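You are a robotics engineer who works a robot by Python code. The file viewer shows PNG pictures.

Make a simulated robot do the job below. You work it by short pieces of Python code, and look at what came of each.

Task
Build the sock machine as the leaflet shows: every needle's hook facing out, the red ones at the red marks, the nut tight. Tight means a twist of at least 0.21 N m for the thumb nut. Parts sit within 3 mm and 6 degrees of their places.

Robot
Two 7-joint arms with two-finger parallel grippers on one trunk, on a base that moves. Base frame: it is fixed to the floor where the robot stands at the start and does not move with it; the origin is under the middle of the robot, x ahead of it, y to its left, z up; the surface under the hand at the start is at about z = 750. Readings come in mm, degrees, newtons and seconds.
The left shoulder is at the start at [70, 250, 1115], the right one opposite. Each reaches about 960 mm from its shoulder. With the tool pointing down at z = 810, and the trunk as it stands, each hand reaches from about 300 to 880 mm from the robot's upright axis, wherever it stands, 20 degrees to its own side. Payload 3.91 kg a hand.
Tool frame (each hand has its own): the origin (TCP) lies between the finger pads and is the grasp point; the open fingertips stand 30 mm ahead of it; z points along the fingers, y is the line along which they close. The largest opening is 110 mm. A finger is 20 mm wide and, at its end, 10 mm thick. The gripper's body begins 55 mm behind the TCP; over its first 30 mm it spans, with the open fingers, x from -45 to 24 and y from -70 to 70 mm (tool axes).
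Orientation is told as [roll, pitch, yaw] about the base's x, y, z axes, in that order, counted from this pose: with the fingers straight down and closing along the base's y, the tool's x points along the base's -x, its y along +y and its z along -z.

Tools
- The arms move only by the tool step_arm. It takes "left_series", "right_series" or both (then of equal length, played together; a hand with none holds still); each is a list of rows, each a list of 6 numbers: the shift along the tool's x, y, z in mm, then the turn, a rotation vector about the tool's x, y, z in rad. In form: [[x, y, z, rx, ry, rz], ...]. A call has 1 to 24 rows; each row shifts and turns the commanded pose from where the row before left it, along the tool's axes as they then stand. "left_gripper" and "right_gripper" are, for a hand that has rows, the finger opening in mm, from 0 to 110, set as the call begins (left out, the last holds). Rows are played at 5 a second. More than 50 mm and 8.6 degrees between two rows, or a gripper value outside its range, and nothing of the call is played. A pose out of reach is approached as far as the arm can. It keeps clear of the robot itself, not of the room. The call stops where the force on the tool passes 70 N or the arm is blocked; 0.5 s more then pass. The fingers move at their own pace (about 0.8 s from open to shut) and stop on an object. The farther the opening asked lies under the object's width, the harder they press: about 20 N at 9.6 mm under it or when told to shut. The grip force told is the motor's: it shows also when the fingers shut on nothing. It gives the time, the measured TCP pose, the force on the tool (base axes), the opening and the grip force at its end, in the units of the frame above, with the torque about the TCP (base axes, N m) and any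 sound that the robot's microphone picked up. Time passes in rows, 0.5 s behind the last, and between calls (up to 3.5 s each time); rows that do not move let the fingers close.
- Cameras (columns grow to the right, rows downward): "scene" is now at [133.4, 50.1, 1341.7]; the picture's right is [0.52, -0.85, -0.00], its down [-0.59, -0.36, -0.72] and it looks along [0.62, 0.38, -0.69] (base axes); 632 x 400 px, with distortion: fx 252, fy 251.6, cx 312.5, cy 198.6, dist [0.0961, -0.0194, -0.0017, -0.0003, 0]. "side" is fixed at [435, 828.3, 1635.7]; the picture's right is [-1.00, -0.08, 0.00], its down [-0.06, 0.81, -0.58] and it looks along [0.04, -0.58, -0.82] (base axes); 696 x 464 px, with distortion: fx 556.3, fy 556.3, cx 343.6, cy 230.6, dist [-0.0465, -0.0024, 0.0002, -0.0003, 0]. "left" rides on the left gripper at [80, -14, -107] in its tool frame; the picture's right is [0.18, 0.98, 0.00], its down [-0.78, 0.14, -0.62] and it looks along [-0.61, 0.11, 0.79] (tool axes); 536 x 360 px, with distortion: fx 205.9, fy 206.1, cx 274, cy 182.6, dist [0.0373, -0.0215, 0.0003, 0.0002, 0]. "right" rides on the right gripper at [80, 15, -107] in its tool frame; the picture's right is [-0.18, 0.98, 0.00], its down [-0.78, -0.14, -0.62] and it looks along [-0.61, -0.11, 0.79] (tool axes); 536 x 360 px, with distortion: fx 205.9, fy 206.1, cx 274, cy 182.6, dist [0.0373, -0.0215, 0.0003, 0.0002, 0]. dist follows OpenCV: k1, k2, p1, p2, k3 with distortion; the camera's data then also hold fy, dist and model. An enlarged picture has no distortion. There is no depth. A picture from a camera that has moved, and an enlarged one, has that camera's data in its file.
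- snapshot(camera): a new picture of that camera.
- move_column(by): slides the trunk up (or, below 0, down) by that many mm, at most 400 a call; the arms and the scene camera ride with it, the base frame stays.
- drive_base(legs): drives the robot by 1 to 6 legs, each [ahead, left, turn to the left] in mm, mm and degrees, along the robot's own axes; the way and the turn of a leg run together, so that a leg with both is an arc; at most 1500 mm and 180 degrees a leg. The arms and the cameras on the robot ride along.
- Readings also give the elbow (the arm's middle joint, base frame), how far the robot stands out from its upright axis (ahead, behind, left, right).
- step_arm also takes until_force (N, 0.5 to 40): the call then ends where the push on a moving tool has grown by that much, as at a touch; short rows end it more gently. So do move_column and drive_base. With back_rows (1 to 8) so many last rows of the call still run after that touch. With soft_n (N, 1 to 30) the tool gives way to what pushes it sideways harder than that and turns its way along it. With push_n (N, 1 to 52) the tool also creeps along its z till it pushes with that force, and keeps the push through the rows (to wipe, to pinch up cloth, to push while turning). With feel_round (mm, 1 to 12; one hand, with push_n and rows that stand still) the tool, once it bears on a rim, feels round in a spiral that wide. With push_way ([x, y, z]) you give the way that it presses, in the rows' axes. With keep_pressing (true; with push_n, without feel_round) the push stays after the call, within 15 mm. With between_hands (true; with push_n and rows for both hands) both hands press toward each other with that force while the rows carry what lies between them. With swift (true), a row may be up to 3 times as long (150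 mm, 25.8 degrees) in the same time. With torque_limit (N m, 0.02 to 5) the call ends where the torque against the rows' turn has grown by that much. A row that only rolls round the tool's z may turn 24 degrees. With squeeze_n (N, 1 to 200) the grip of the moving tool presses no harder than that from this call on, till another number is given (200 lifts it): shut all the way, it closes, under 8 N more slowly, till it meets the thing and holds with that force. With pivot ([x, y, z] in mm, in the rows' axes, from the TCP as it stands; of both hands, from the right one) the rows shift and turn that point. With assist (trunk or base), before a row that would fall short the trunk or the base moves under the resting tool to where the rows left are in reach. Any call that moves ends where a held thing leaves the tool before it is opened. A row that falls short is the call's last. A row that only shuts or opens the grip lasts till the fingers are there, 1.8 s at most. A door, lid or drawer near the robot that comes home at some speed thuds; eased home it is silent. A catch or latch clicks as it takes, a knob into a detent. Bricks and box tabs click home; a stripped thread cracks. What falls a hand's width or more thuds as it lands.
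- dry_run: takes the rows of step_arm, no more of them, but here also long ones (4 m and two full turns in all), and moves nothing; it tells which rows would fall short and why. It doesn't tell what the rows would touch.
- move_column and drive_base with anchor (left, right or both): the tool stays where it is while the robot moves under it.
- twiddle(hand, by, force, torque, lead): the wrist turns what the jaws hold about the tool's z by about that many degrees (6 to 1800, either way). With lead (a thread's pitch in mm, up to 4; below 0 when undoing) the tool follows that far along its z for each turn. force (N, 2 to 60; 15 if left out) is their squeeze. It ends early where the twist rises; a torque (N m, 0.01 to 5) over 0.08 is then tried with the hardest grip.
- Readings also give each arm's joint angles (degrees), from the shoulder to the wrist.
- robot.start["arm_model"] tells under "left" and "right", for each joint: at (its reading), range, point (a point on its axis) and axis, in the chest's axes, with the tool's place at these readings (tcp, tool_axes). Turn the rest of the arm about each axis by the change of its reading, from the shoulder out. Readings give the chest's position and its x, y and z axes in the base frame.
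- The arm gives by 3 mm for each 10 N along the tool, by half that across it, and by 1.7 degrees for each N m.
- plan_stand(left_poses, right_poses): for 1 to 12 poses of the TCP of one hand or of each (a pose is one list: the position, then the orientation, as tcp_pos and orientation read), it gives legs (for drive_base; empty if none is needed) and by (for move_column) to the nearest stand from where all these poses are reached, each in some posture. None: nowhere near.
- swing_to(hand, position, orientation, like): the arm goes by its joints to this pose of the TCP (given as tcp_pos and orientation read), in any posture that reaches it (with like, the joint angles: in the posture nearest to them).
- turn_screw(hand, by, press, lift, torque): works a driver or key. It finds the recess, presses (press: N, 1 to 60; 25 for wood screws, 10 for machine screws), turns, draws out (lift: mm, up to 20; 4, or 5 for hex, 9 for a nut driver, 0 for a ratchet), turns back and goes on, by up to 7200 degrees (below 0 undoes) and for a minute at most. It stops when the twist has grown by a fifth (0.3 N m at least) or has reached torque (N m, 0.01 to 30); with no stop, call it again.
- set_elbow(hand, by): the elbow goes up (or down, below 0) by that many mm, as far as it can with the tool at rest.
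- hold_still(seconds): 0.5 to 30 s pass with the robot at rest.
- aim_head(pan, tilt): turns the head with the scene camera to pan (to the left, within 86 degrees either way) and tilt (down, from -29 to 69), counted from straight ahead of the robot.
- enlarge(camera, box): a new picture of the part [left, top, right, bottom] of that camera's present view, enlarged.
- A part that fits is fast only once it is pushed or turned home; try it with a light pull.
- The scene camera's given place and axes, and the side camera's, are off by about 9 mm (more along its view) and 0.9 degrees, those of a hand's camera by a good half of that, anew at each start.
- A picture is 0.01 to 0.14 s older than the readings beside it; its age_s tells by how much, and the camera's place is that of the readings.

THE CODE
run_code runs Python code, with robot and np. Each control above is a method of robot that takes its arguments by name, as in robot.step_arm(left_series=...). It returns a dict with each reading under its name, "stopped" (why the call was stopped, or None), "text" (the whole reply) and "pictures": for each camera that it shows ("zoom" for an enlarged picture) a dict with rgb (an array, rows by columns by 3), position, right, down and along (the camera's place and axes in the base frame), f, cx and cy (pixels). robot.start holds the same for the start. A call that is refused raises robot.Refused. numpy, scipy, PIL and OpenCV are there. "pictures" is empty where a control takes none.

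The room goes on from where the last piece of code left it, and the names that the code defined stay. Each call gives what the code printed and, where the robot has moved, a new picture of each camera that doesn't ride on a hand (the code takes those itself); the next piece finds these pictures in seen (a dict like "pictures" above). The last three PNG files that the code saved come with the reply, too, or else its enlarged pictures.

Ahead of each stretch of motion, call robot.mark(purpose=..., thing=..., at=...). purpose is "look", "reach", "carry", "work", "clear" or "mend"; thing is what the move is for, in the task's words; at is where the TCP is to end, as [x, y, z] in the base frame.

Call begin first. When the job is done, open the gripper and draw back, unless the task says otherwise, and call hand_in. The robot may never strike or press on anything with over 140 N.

Request:
begin()

```text
The code runs in /workdir/runs/start0.
time: 0.0
left_tcp_pos: [411.6, 431.8, 1049.8]
left_orientation: [-0.1, 0.1, 0.0]
left_wrist_force: [-0.8, 0.0, 0.3]
left_wrist_torque: [0.0, 0.0, 0.01]
left_gripper_width: 110.1
left_grasp_force: 0.0
left_joint angles: [55.8, 79.4, -30.1, 123.1, 99.6, -115.1, 42.6]
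left_elbow: [150.3, 640.7, 1079.7]
right_tcp_pos: [587.6, 50.0, 1041.1]
right_orientation: [-0.1, 0.1, 0.1]
right_wrist_force: [-0.1, -0.9, 0.9]
right_wrist_torque: [0.02, 0.02, -0.03]
right_gripper_width: 109.8
right_grasp_force: 0.0
right_joint angles: [90.6, 8.0, -72.9, 82.6, -91.8, 107.0, -105.7]
right_elbow: [466.9, -285.9, 1124.3]
trunk travel left (down, up): [-550.0, 390.0]
robot x, y, heading: [-1.5, -1.9, -0.1]
stands out: [636.0, 290.0, 723.0, 360.0]
chest position: [3.8, 2.9, 1114.5]
chest axes: [[1.0, 0.0, -0.0035], [0.0, 1.0, -0.0018], [0.0035, 0.0018, 1.0]]
head pan, tilt: [31.2, 43.3]
at 0 s; pictures: scene, side
```

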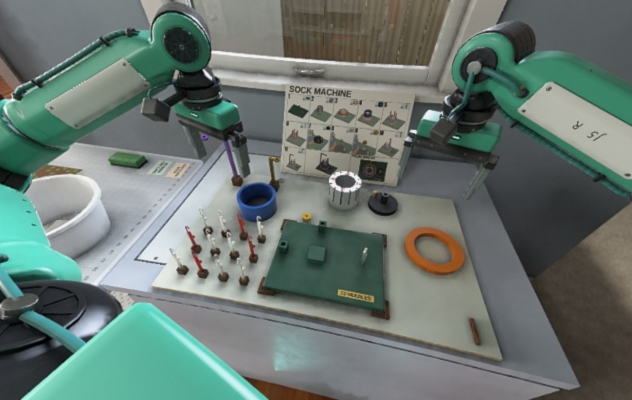

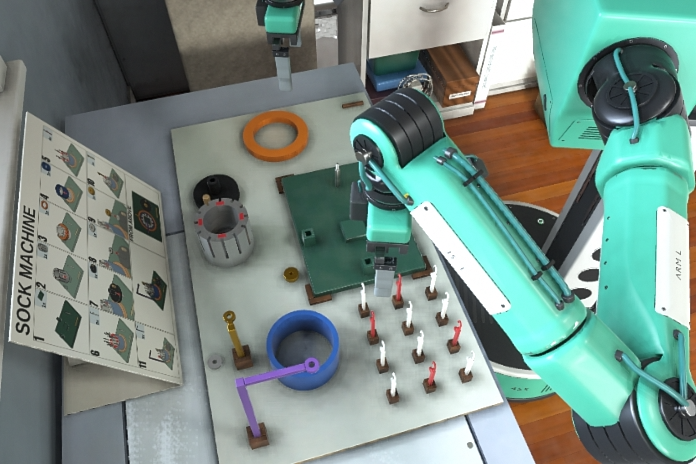

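```python
import numpy as np, cv2
from PIL import Image
print(robot.start.keys())
print(robot.start['arm_model'])
def save(p,name):
    Image.fromarray(p['rgb']).save(name)
r=robot.enlarge(camera='scene',box=[270,75,425,195])
print(r['text']); z=r['pictures']['zoom']; print({k:v for k,v in z.items() if k!='rgb'}, z['rgb'].shape)
save(z,'a.png')
r=robot.enlarge(camera='side',box=[0,100,200,400])
z=r['pictures']['zoom']; print({k:v for k,v in z.items() if k!='rgb'}, z['rgb'].shape)
save(z,'b.png')
```

```text
dict_keys(['stopped', 'text', 'time', 'left_tcp_pos', 'left_orientation', 'left_wrist_force', 'left_wrist_torque', 'left_gripper_width', 'left_grasp_force', 'left_joint angles', 'left_elbow', 'right_tcp_pos', 'right_orientation', 'right_wrist_force', 'right_wrist_torque', 'right_gripper_width', 'right_grasp_force', 'right_joint angles', 'right_elbow', 'trunk travel left (down, up)', 'robot x, y, heading', 'stands out', 'chest position', 'chest axes', 'head pan, tilt', 'pictures', 'arm_model'])
{'left': {'at': [55.83, 79.38, -30.05, 123.06, 99.59, -115.08, 42.63], 'range': [[-66.0, 170.0], [-23.0, 147.0], [-147.0, 147.0], [2.0, 144.0], [-164.0, 164.0], [-115.0, 115.0], [-172.0, 172.0]], 'point': [[66.0, 172.4, 0.9], [66.0, 248.0, 1.0], [84.4, 365.9, -11.1], [145.0, 639.3, -30.6], [235.9, 582.0, 23.0], [403.0, 427.5, 130.2], [403.4, 427.6, 75.2]], 'axis': [[0.0, -1.0, -0.0018], [0.5588, -0.0015, 0.8293], [-0.1529, -0.9831, 0.1012], [0.4257, -0.1579, -0.891], [-0.6641, 0.6143, -0.4261], [-0.677, -0.736, -0.0061], [-0.0059, -0.0028, 1.0]], 'slides': [False, False, False, False, False, False, False], 'tcp': [404.2, 428.0, -59.8], 'tool_axes': [[-1.0, -0.0003, -0.0059], [-0.0003, 1.0, 0.0028], [0.0059, 0.0028, -1.0]]}, 'right': {'at': [90.59, 8.05, -72.93, 82.57, -91.81, 107.01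, -105.68], 'range': [[-66.0, 170.0], [-23.0, 147.0], [-147.0, 147.0], [2.0, 144.0], [-164.0, 164.0], [-115.0, 115.0], [-172.0, 172.0]], 'point': [[66.0, -176.4, 0.2], [66.0, -252.0, 0.1], [184.9, -268.8, 1.7], [464.7, -289.1, 11.5], [514.4, -185.4, 46.0], [579.0, 46.0, 120.6], [579.3, 46.2, 65.6]], 'axis': [[0.0, -1.0, -0.0018], [0.0139, 0.0018, -0.9999], [0.9901, -0.14, 0.0135], [-0.0544, -0.2924, 0.9548], [0.2568, 0.9199, 0.2963], [-0.9627, 0.2704, -0.0052], [0.0061, 0.0025, -1.0]], 'slides': [False, False, False, False, False, False, False], 'tcp': [580.1, 46.5, -69.4], 'tool_axes': [[-1.0, 0.0001, -0.0061], [0.0001, 1.0, 0.0025], [0.0061, 0.0025, -1.0]]}}
3.37 times; it has an f, cx and cy of its own
{'position': array([ 133.4,   50.1, 1341.7]), 'right': array([ 5.186e-01, -8.550e-01, -3.000e-04]), 'down': array([-0.5893, -0.3572, -0.7247]), 'along': array([ 0.6195,  0.3759, -0.6891]), 'f': 850.2, 'cx': 200.9, 'cy': 407.3, 'age_s': 0.018} (396, 632, 3)
{'position': array([ 435. ,  828.3, 1635.7]), 'right': array([-0.997, -0.077,  0.   ]), 'down': array([-0.0629,  0.8138, -0.5778]), 'along': array([ 0.0445, -0.5761, -0.8162]), 'f': 833.5, 'cx': 548.8, 'cy': 199.9, 'age_s': 0.043} (460, 696, 3)
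at 0 s; pictures: a.png, b.png
```

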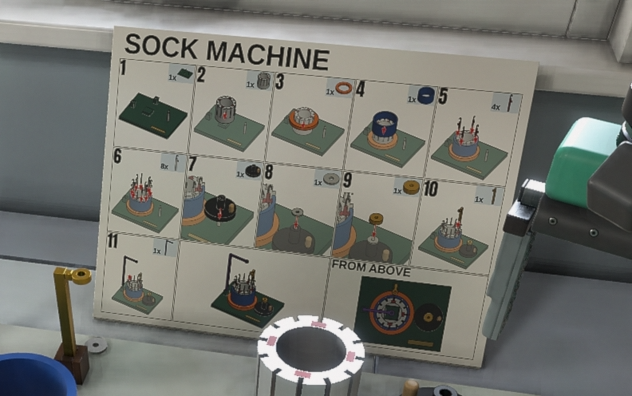

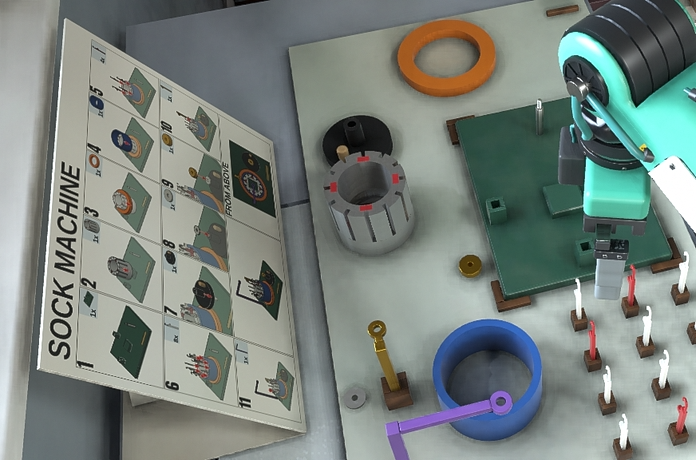

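```python
def zoom(cam,box,name=None,scale=1):
    r=robot.enlarge(camera=cam,box=box)
    z=r['pictures']['zoom']
    if name:
        im=Image.fromarray(z['rgb'])
        if scale!=1: im=im.resize((int(im.width*scale),int(im.height*scale)),Image.LANCZOS)
        im.save(name)
    return z
zoom('scene',[282,88,352,132],'a.png',2)
zoom('scene',[345,92,415,136],'b.png',2)
zoom('scene',[280,116,350,160],'c.png',2)
```

```text
at 0 s; pictures: a.png, b.png, c.png
```

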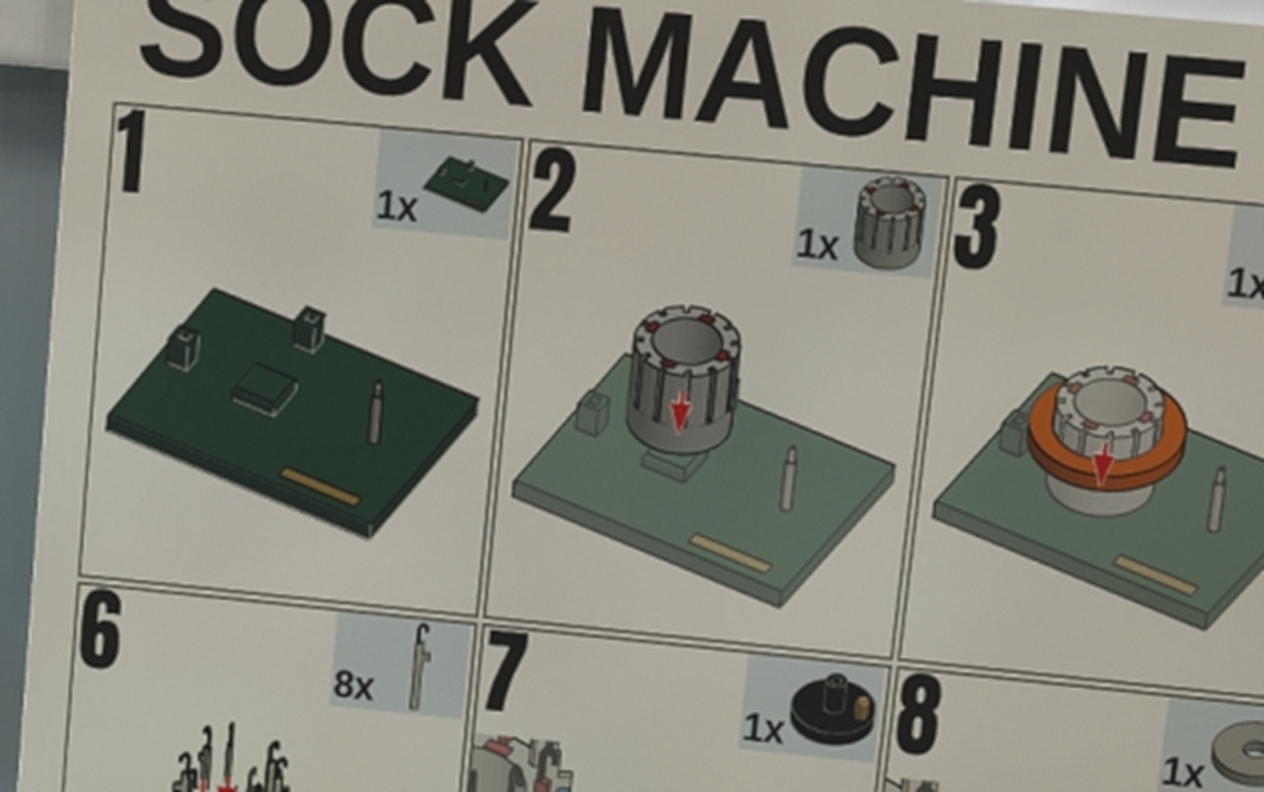

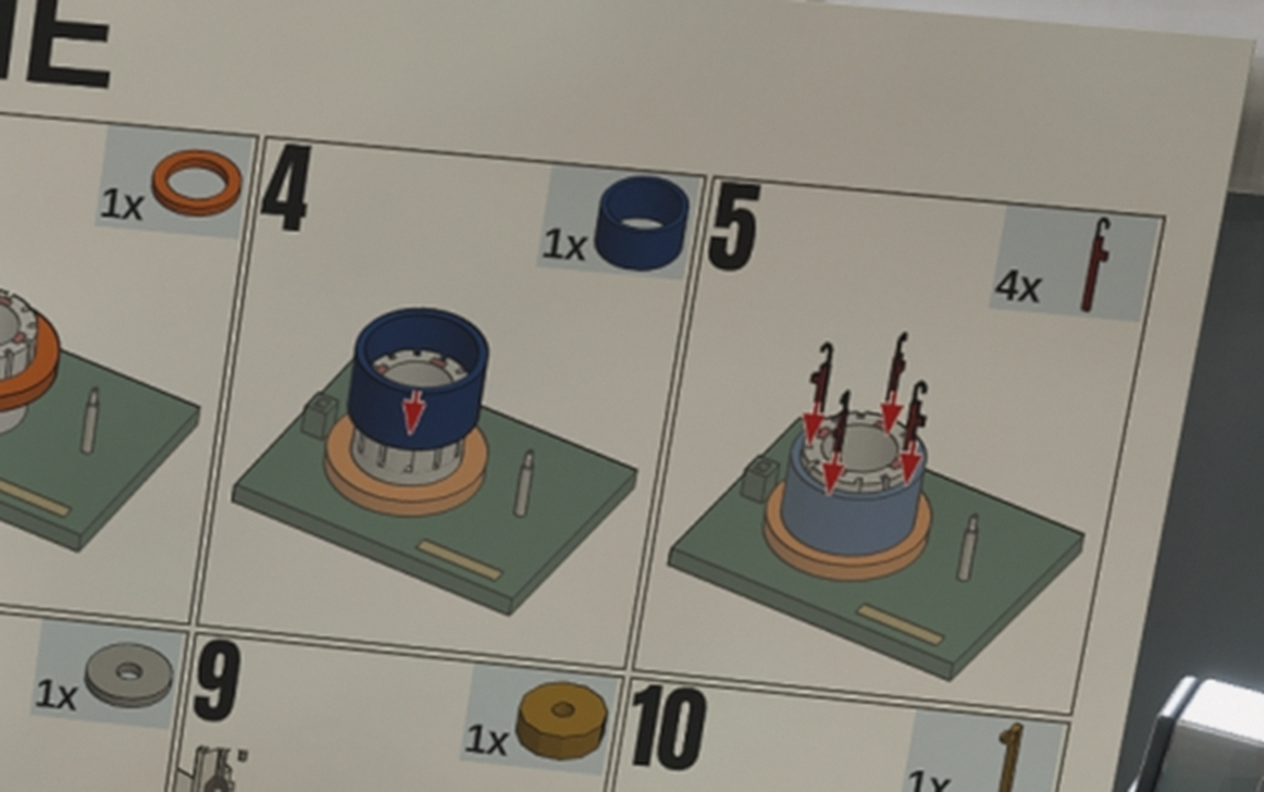

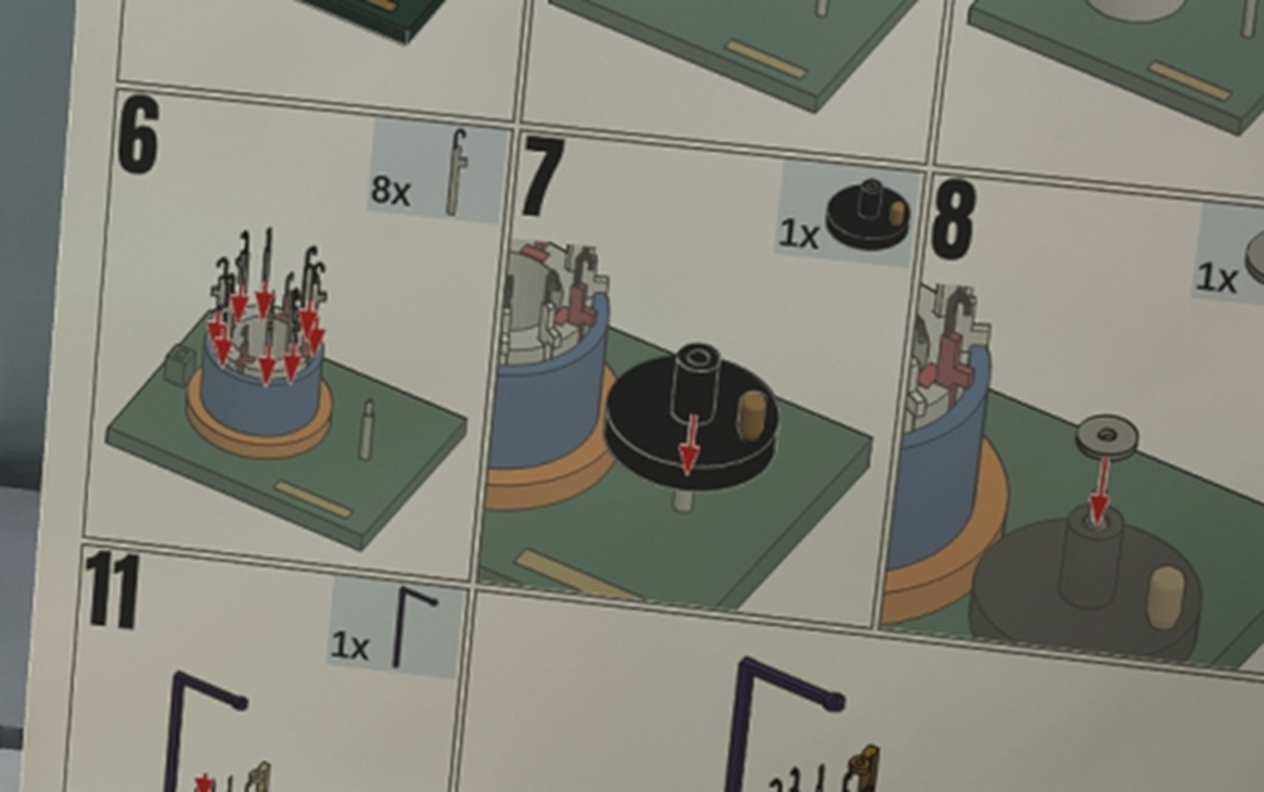

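```python
zoom('scene',[340,120,410,164],'a.png',2)
zoom('scene',[278,140,348,184],'b.png',2)
zoom('scene',[335,148,405,192],'c.png',2)
```

```text
at 0 s; pictures: a.png, b.png, c.png
```

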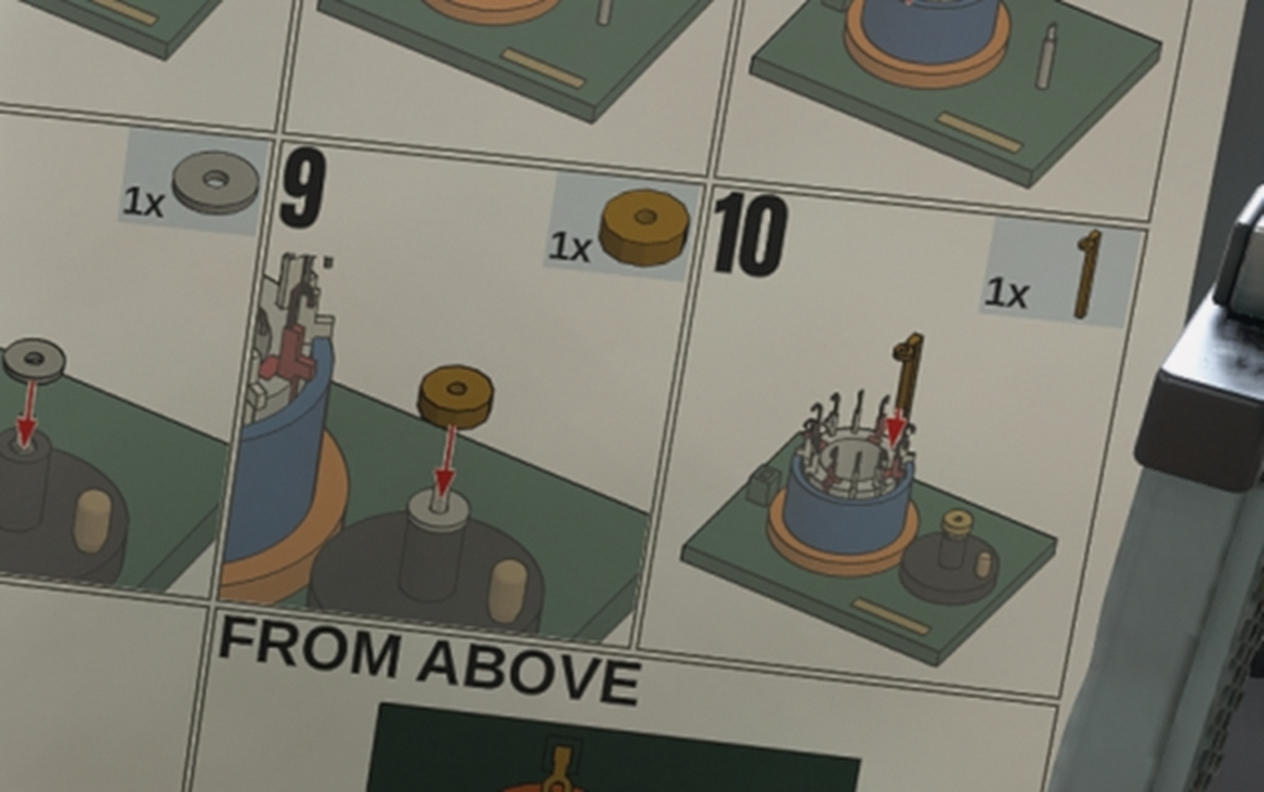

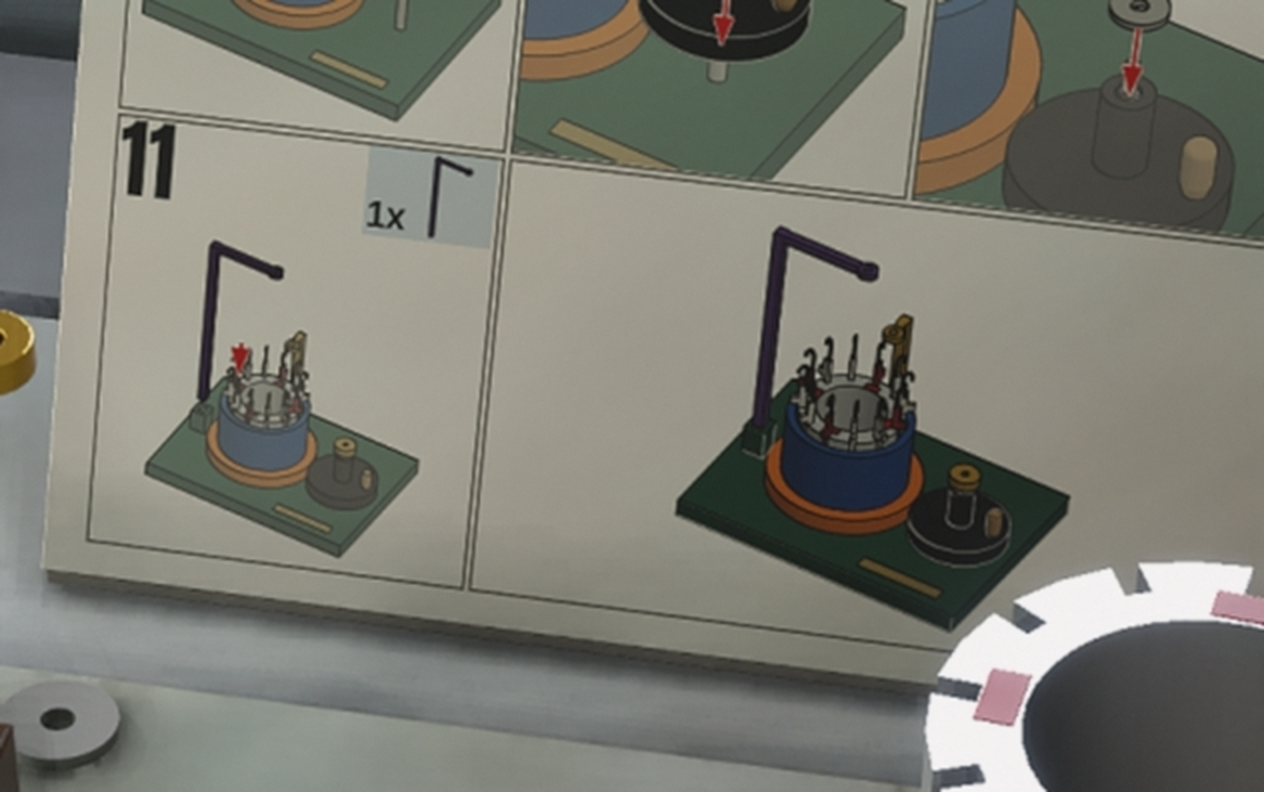

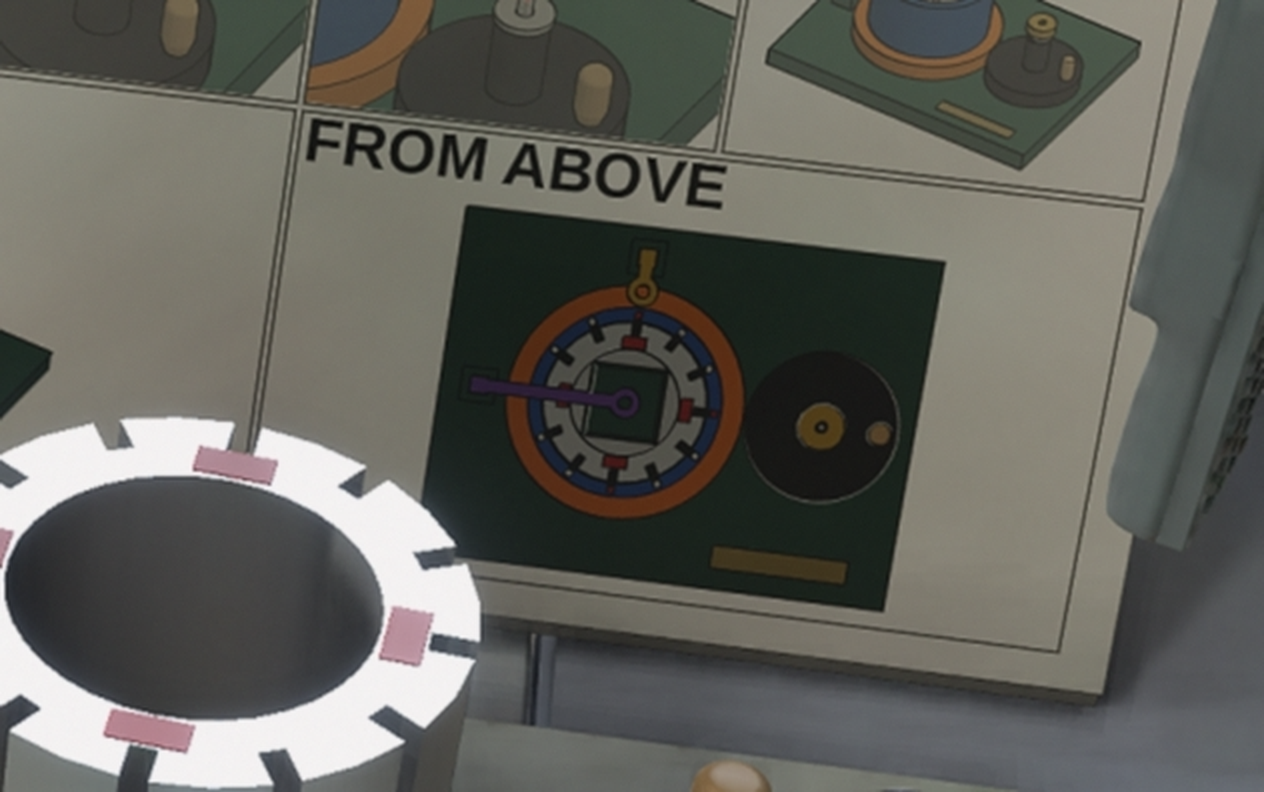

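```python
zoom('scene',[160,195,280,295],'a.png',2)
zoom('scene',[255,205,395,325],'b.png',2)
zoom('scene',[215,130,345,230],'c.png',2)
```

```text
at 0 s; pictures: a.png, b.png, c.png
```

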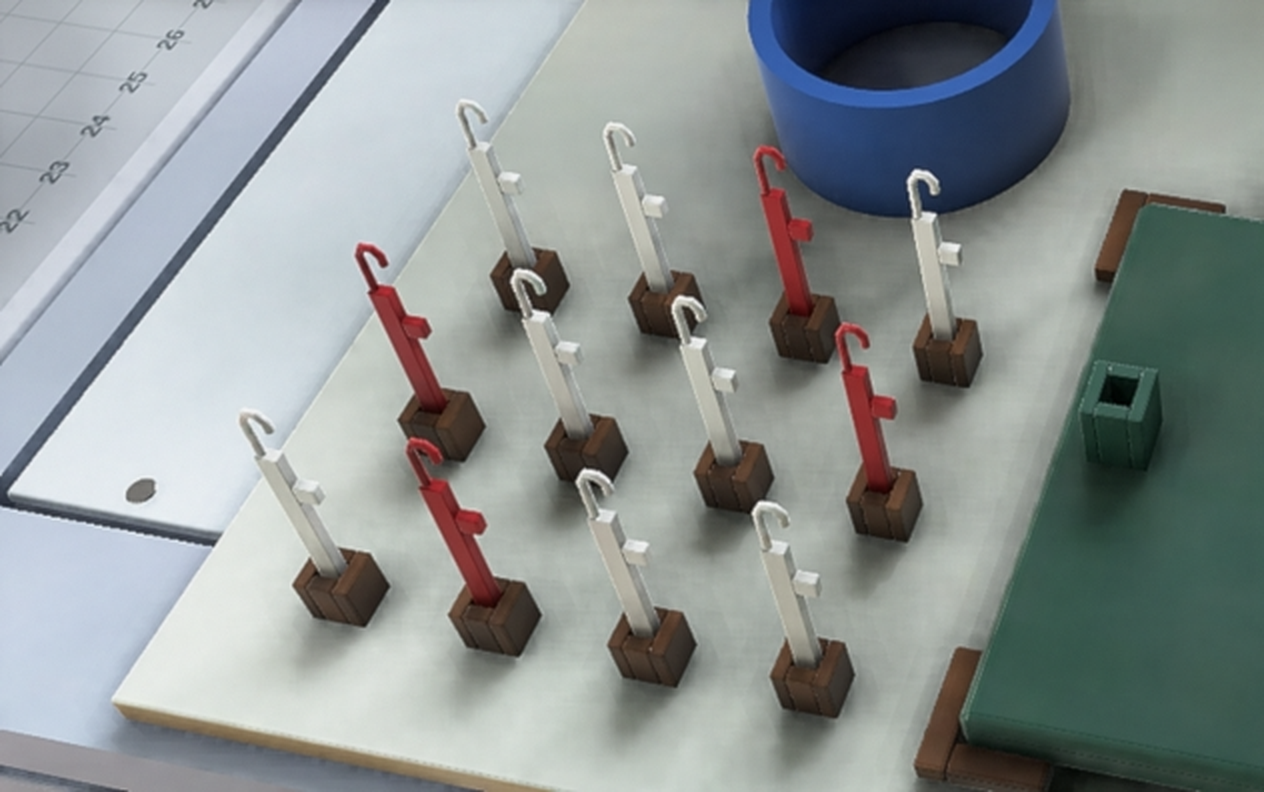

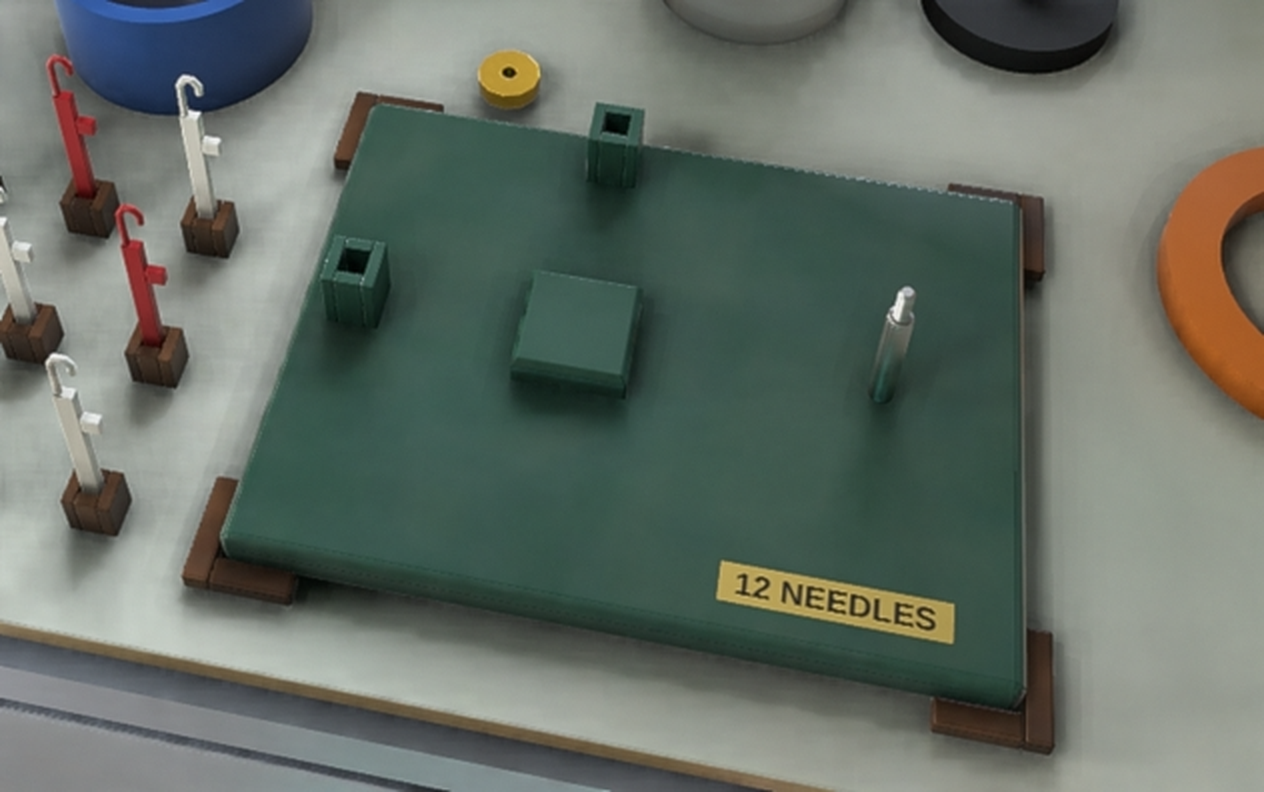

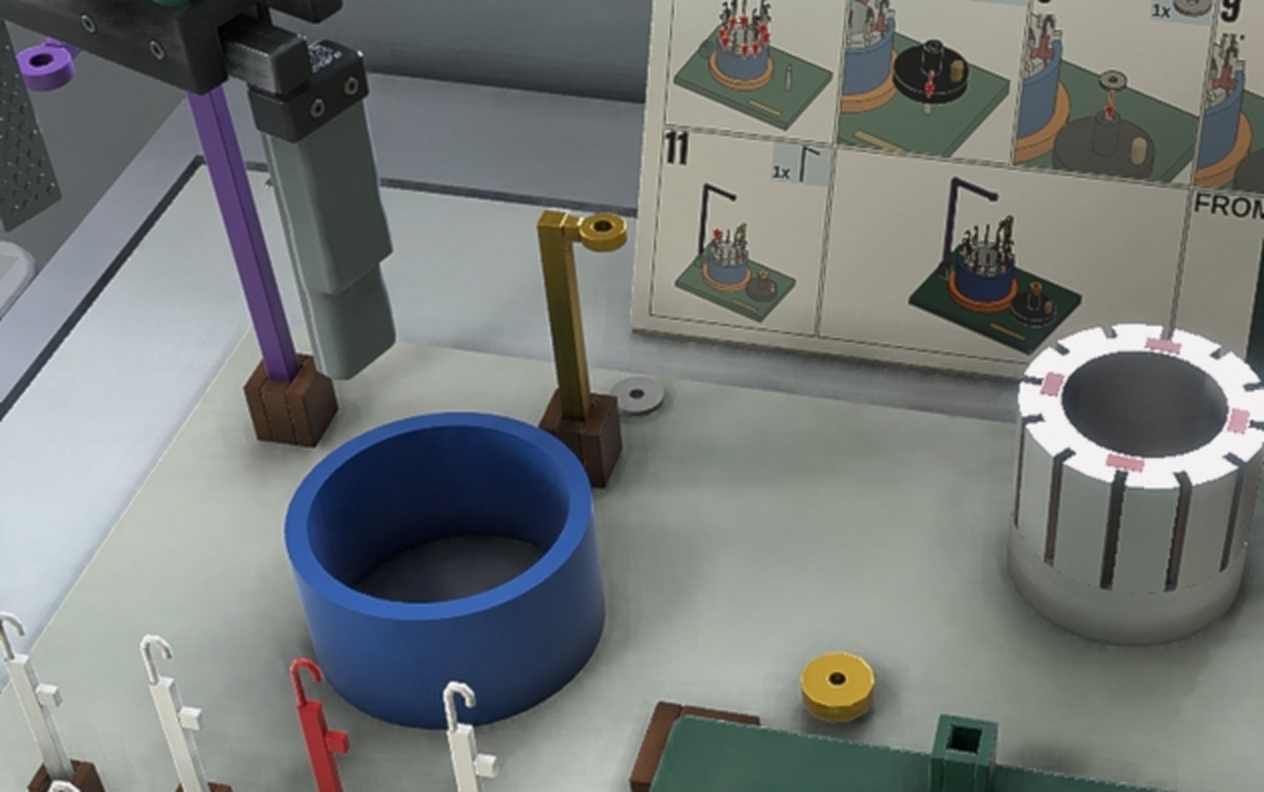

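```python
def snap(cam,name=None,scale=1):
    r=robot.snapshot(camera=cam)
    z=r['pictures'][cam]
    if name:
        im=Image.fromarray(z['rgb'])
        if scale!=1: im=im.resize((int(im.width*scale),int(im.height*scale)),Image.LANCZOS)
        im.save(name)
    return z
L0=snap('left','a.png',2); R0=snap('right','b.png',2)
print({k:v for k,v in L0.items() if k!='rgb'})
print({k:v for k,v in R0.items() if k!='rgb'})
S0=snap('scene','c.png',2); D0=snap('side')
print({k:v for k,v in S0.items() if k!='rgb'})
print({k:v for k,v in D0.items() if k!='rgb'})
```

```text
{'position': array([ 331.2,  417.4, 1158.2]), 'right': array([-1.78e-01,  9.84e-01, -1.00e-04]), 'down': array([0.7764, 0.1405, 0.6145]), 'along': array([ 0.6047,  0.1093, -0.7889]), 'f': 205.9, 'cx': 274.0, 'cy': 182.6, 'fy': 206.1, 'dist': array([ 0.0373, -0.0215,  0.0003,  0.0002,  0.    ]), 'model': 'radial', 'age_s': 0.037}
{'position': array([ 508. ,   65.4, 1148.7]), 'right': array([ 0.1794,  0.9838, -0.0014]), 'down': array([ 0.7762, -0.1407,  0.6146]), 'along': array([ 0.6044, -0.1113, -0.7888]), 'f': 205.9, 'cx': 274.0, 'cy': 182.6, 'fy': 206.1, 'dist': array([ 0.0373, -0.0215,  0.0003,  0.0002,  0.    ]), 'model': 'radial', 'age_s': 0.04}
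{'position': array([ 133.4,   50.1, 1341.7]), 'right': array([ 5.186e-01, -8.550e-01, -3.000e-04]), 'down': array([-0.5893, -0.3572, -0.7247]), 'along': array([ 0.6195,  0.3759, -0.6891]), 'f': 252.0, 'cx': 312.5, 'cy': 198.6, 'fy': 251.6, 'dist': array([ 0.0961, -0.0194, -0.0017, -0.0003,  0.    ]), 'model': 'radial', 'age_s': 0.018}
{'position': array([ 435. ,  828.3, 1635.7]), 'right': array([-0.997, -0.077,  0.   ]), 'down': array([-0.0629,  0.8138, -0.5778]), 'along': array([ 0.0445, -0.5761, -0.8162]), 'f': 556.3, 'cx': 343.6, 'cy': 230.6, 'fy': 556.3, 'dist': array([-0.0465, -0.0024,  0.0002, -0.0003,  0.    ]), 'model': 'radial', 'age_s': 0.043}
at 0 s; pictures: a.png, b.png, c.png
```

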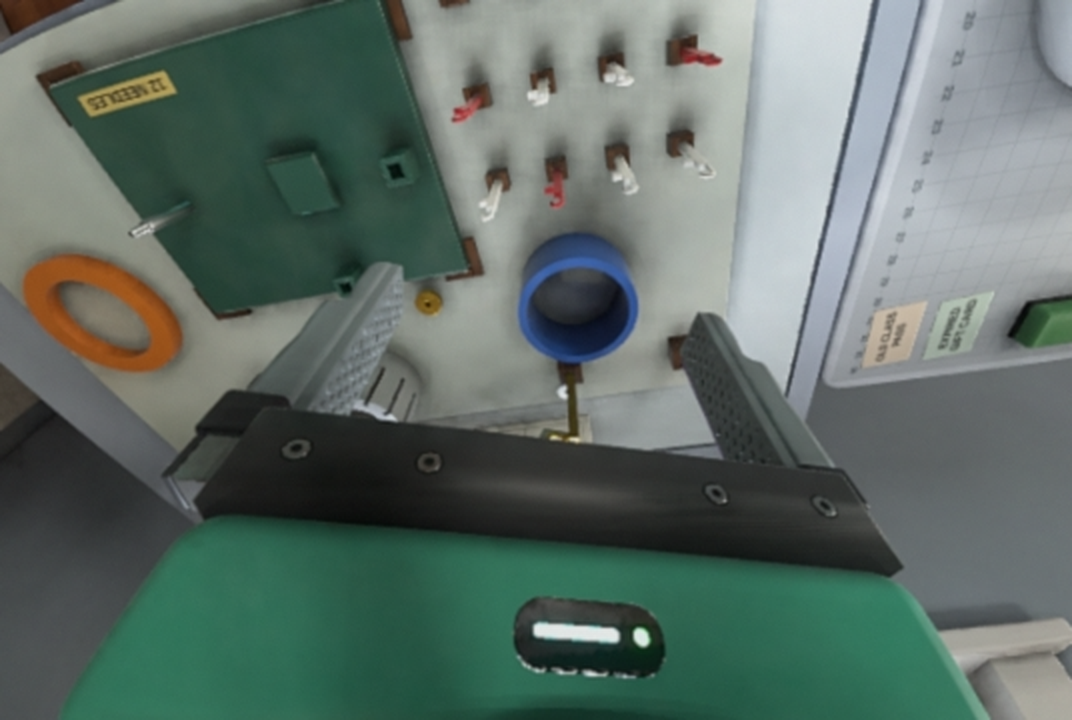

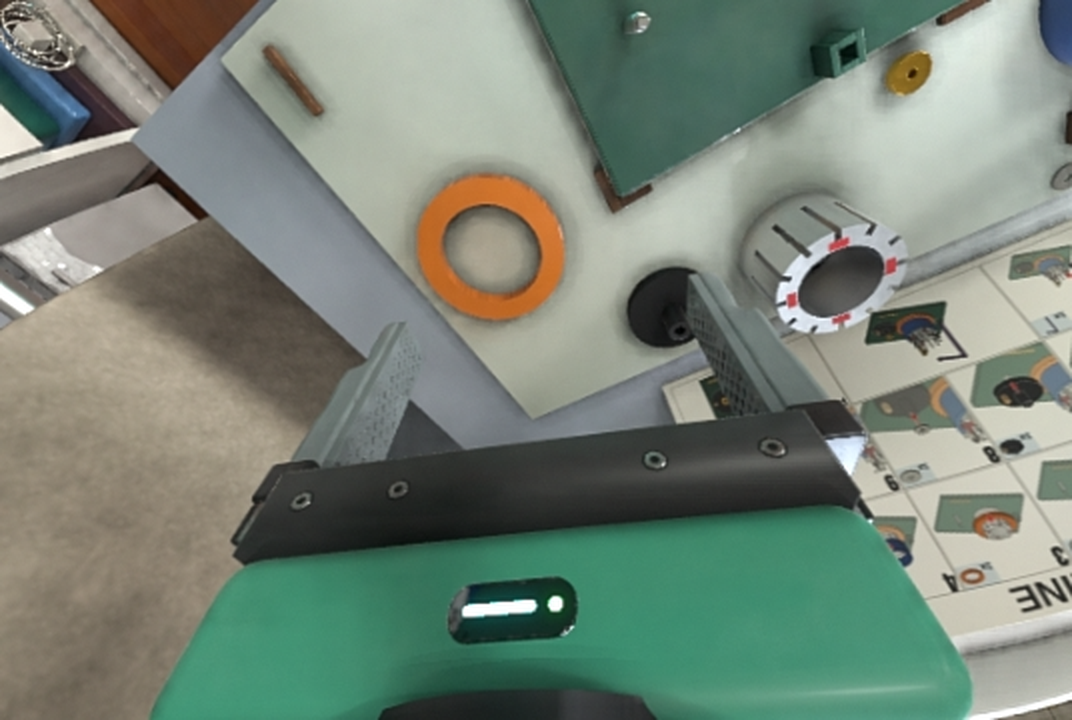

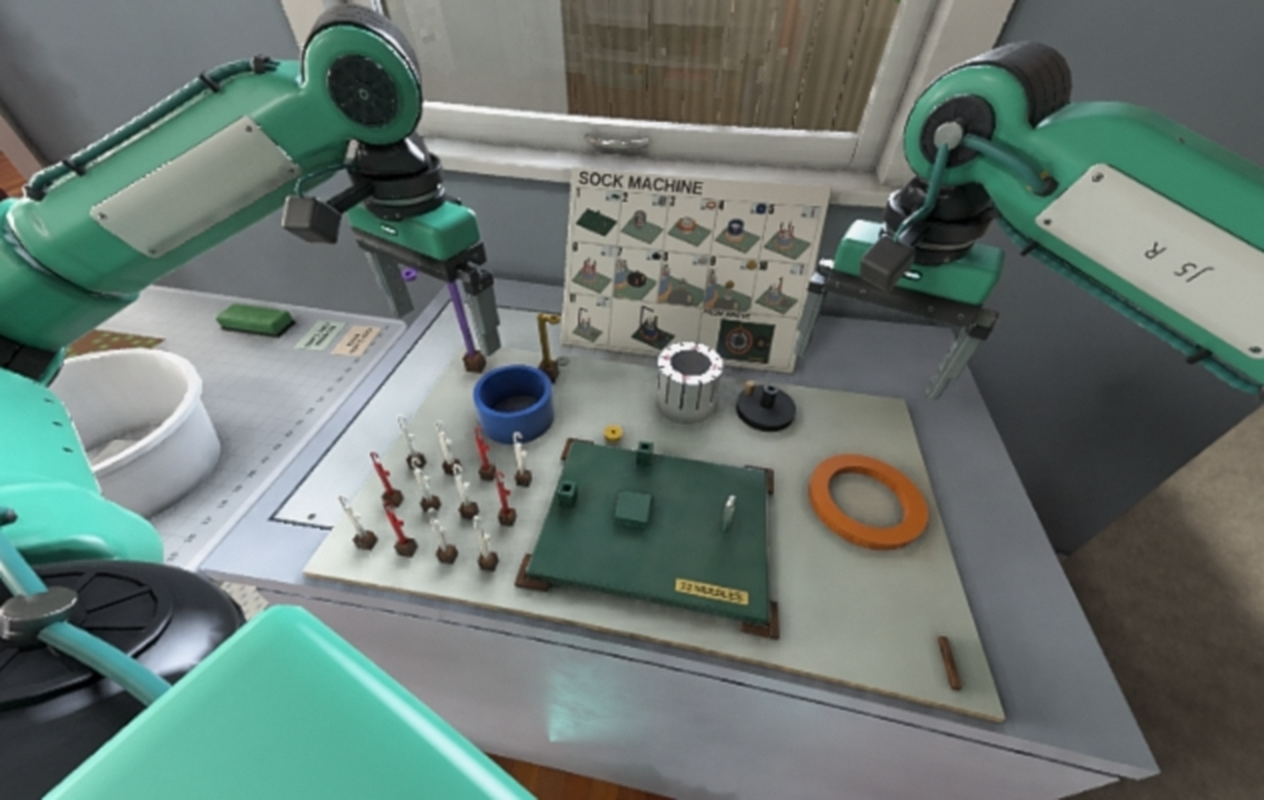

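```python
from scipy.spatial.transform import Rotation as Rot
from scipy.optimize import least_squares
from PIL import ImageDraw
np.set_printoptions(precision=2,suppress=True,linewidth=160)
R_DOWN=np.diag([-1.,1.,-1.])
def ori2R(o): return Rot.from_euler('xyz',o,degrees=True).as_matrix()@R_DOWN
def R2ori(R): return Rot.from_matrix(R@R_DOWN.T).as_euler('xyz',degrees=True)
ST=dict(robot.start)
PICS={}
def camR(p):
    M=np.array([p['right'],p['down'],p['along']],float).T
    U,_,Vt=np.linalg.svd(M); return U@Vt
def reg(name,cam,z):
    z=dict(z); z['cam']=cam; z['t']=ST['time']
    if cam in('left','right'):
        z['tcp']=np.array(ST[cam+'_tcp_pos'],float); z['Rt']=ori2R(ST[cam+'_orientation'])
    PICS[name]=z; return z
CAL={c:np.zeros(6) for c in('scene','side','left','right')}   # shift in camera axes, rotvec in camera axes
def campose(p,cal=None):
    c=(cal or CAL)[p['cam']]
    R=camR(p); 
    return np.array(p['position'],float)+R@c[:3], R@Rot.from_rotvec(c[3:]).as_matrix()
def proj(p,P,cal=None):
    if isinstance(p,str): p=PICS[p]
    o,R=campose(p,cal); q=(np.atleast_2d(P)-o)@R
    x=q[:,0]/q[:,2]; y=q[:,1]/q[:,2]
    if 'dist' in p:
        k1,k2,p1,p2,k3=p['dist']; r2=x*x+y*y; s=1+k1*r2+k2*r2*r2+k3*r2**3
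        x,y=x*s+2*p1*x*y+p2*(r2+2*x*x), y*s+p1*(r2+2*y*y)+2*p2*x*y
    uv=np.stack([p['f']*x+p['cx'],p.get('fy',p['f'])*y+p['cy']],1)
    return uv[0] if np.ndim(P)==1 else uv
def ray(p,uv,cal=None):
    if isinstance(p,str): p=PICS[p]
    o,R=campose(p,cal)
    if 'dist' in p:
        K=np.array([[p['f'],0,p['cx']],[0,p['fy'],p['cy']],[0,0,1]])
        x,y=cv2.undistortPoints(np.array([[uv]],float),K,np.array(p['dist']))[0,0]
    else: x,y=(uv[0]-p['cx'])/p['f'],(uv[1]-p['cy'])/p['f']
    d=R@np.array([x,y,1.]); return o,d/np.linalg.norm(d)
def onz(p,uv,z,cal=None):
    o,d=ray(p,uv,cal); return o+d*(z-o[2])/d[2]
def tri(obs,cal=None):
    A=np.zeros((3,3));b=np.zeros(3);rs=[]
    for p,uv in obs:
        o,d=ray(p,uv,cal); M=np.eye(3)-np.outer(d,d); A+=M;b+=M@o; rs.append((o,M))
    X=np.linalg.solve(A,b); return X,[round(float(np.linalg.norm(M@(X-o))),2) for o,M in rs]
def show(name,fn,scale=2,pts=None,lines=None,crop=None):
    p=PICS[name]; im=Image.fromarray(p['rgb']); ox=oy=0
    if crop: im=im.crop(crop); ox,oy=crop[:2]
    im=im.resize((int(im.width*scale),int(im.height*scale)),Image.BICUBIC); d=ImageDraw.Draw(im)
    T=lambda uv:((uv[0]-ox+.5)*scale-.5,(uv[1]-oy+.5)*scale-.5)
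    if pts is not None:
        for P in pts:
            u,v=T(proj(p,np.array(P,float))); d.line([u-5,v,u+5,v],fill=(255,0,255)); d.line([u,v-5,u,v+5],fill=(255,0,255))
    if lines is not None:
        for Ls in lines:
            d.line([T(uv) for uv in proj(p,np.array(Ls,float))],fill=(255,0,255),width=1)
    im.save(fn)
def Z(name,cam,box,fn=None,scale=2):
    z=robot.enlarge(camera=cam,box=[float(b) for b in box])['pictures']['zoom']; reg(name,cam,z)
    if fn: show(name,fn,scale)
    return PICS[name]
def SN(name,cam,fn=None,scale=2):
    z=robot.snapshot(camera=cam)['pictures'][cam]; reg(name,cam,z)
    if fn: show(name,fn,scale)
    return PICS[name]
SIZE={'scene':(632,400),'side':(696,464),'left':(536,360),'right':(536,360)}
def ZA(name,cam,P,mag=6,fn=None,scale=2):
    p=SN('_full_'+cam,cam); u,v=proj(p,np.array(P,float)); W,H=SIZE[cam]; w,h=W/mag,H/mag
    l=min(max(u-w/2,0),W-w); t=min(max(v-h/2,0),H-h)
    return Z(name,cam,[l,t,l+w,t+h],fn,scale)
for c,n in(('scene','S0'),('side','D0'),('left','L0'),('right','R0')): SN(n,c)
print(tri([('S0',(306,216)),('D0',(291,273)),('L0',(214,151)),('R0',(455,36))]))
print(tri([('S0',(365.5,248)),('D0',(337,165)),('L0',(65,117)),('R0',(320,11))]))
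Z('D_pl','side',[260,150,440,310],'a.png')
Z('L_pl','left',[10,0,250,165],'b.png')
Z('S_pl','scene',[255,205,395,325])
Z('R_pl','right',[250,0,500,170],'c.png')
```

```text
(array([568.49, 328.42, 775.3 ]), [7.73, 5.98, 4.38, 7.45])
(array([504.71, 121.22, 842.89]), [6.3, 3.96, 0.63, 6.19])
at 0 s; pictures: a.png, b.png, c.png
```

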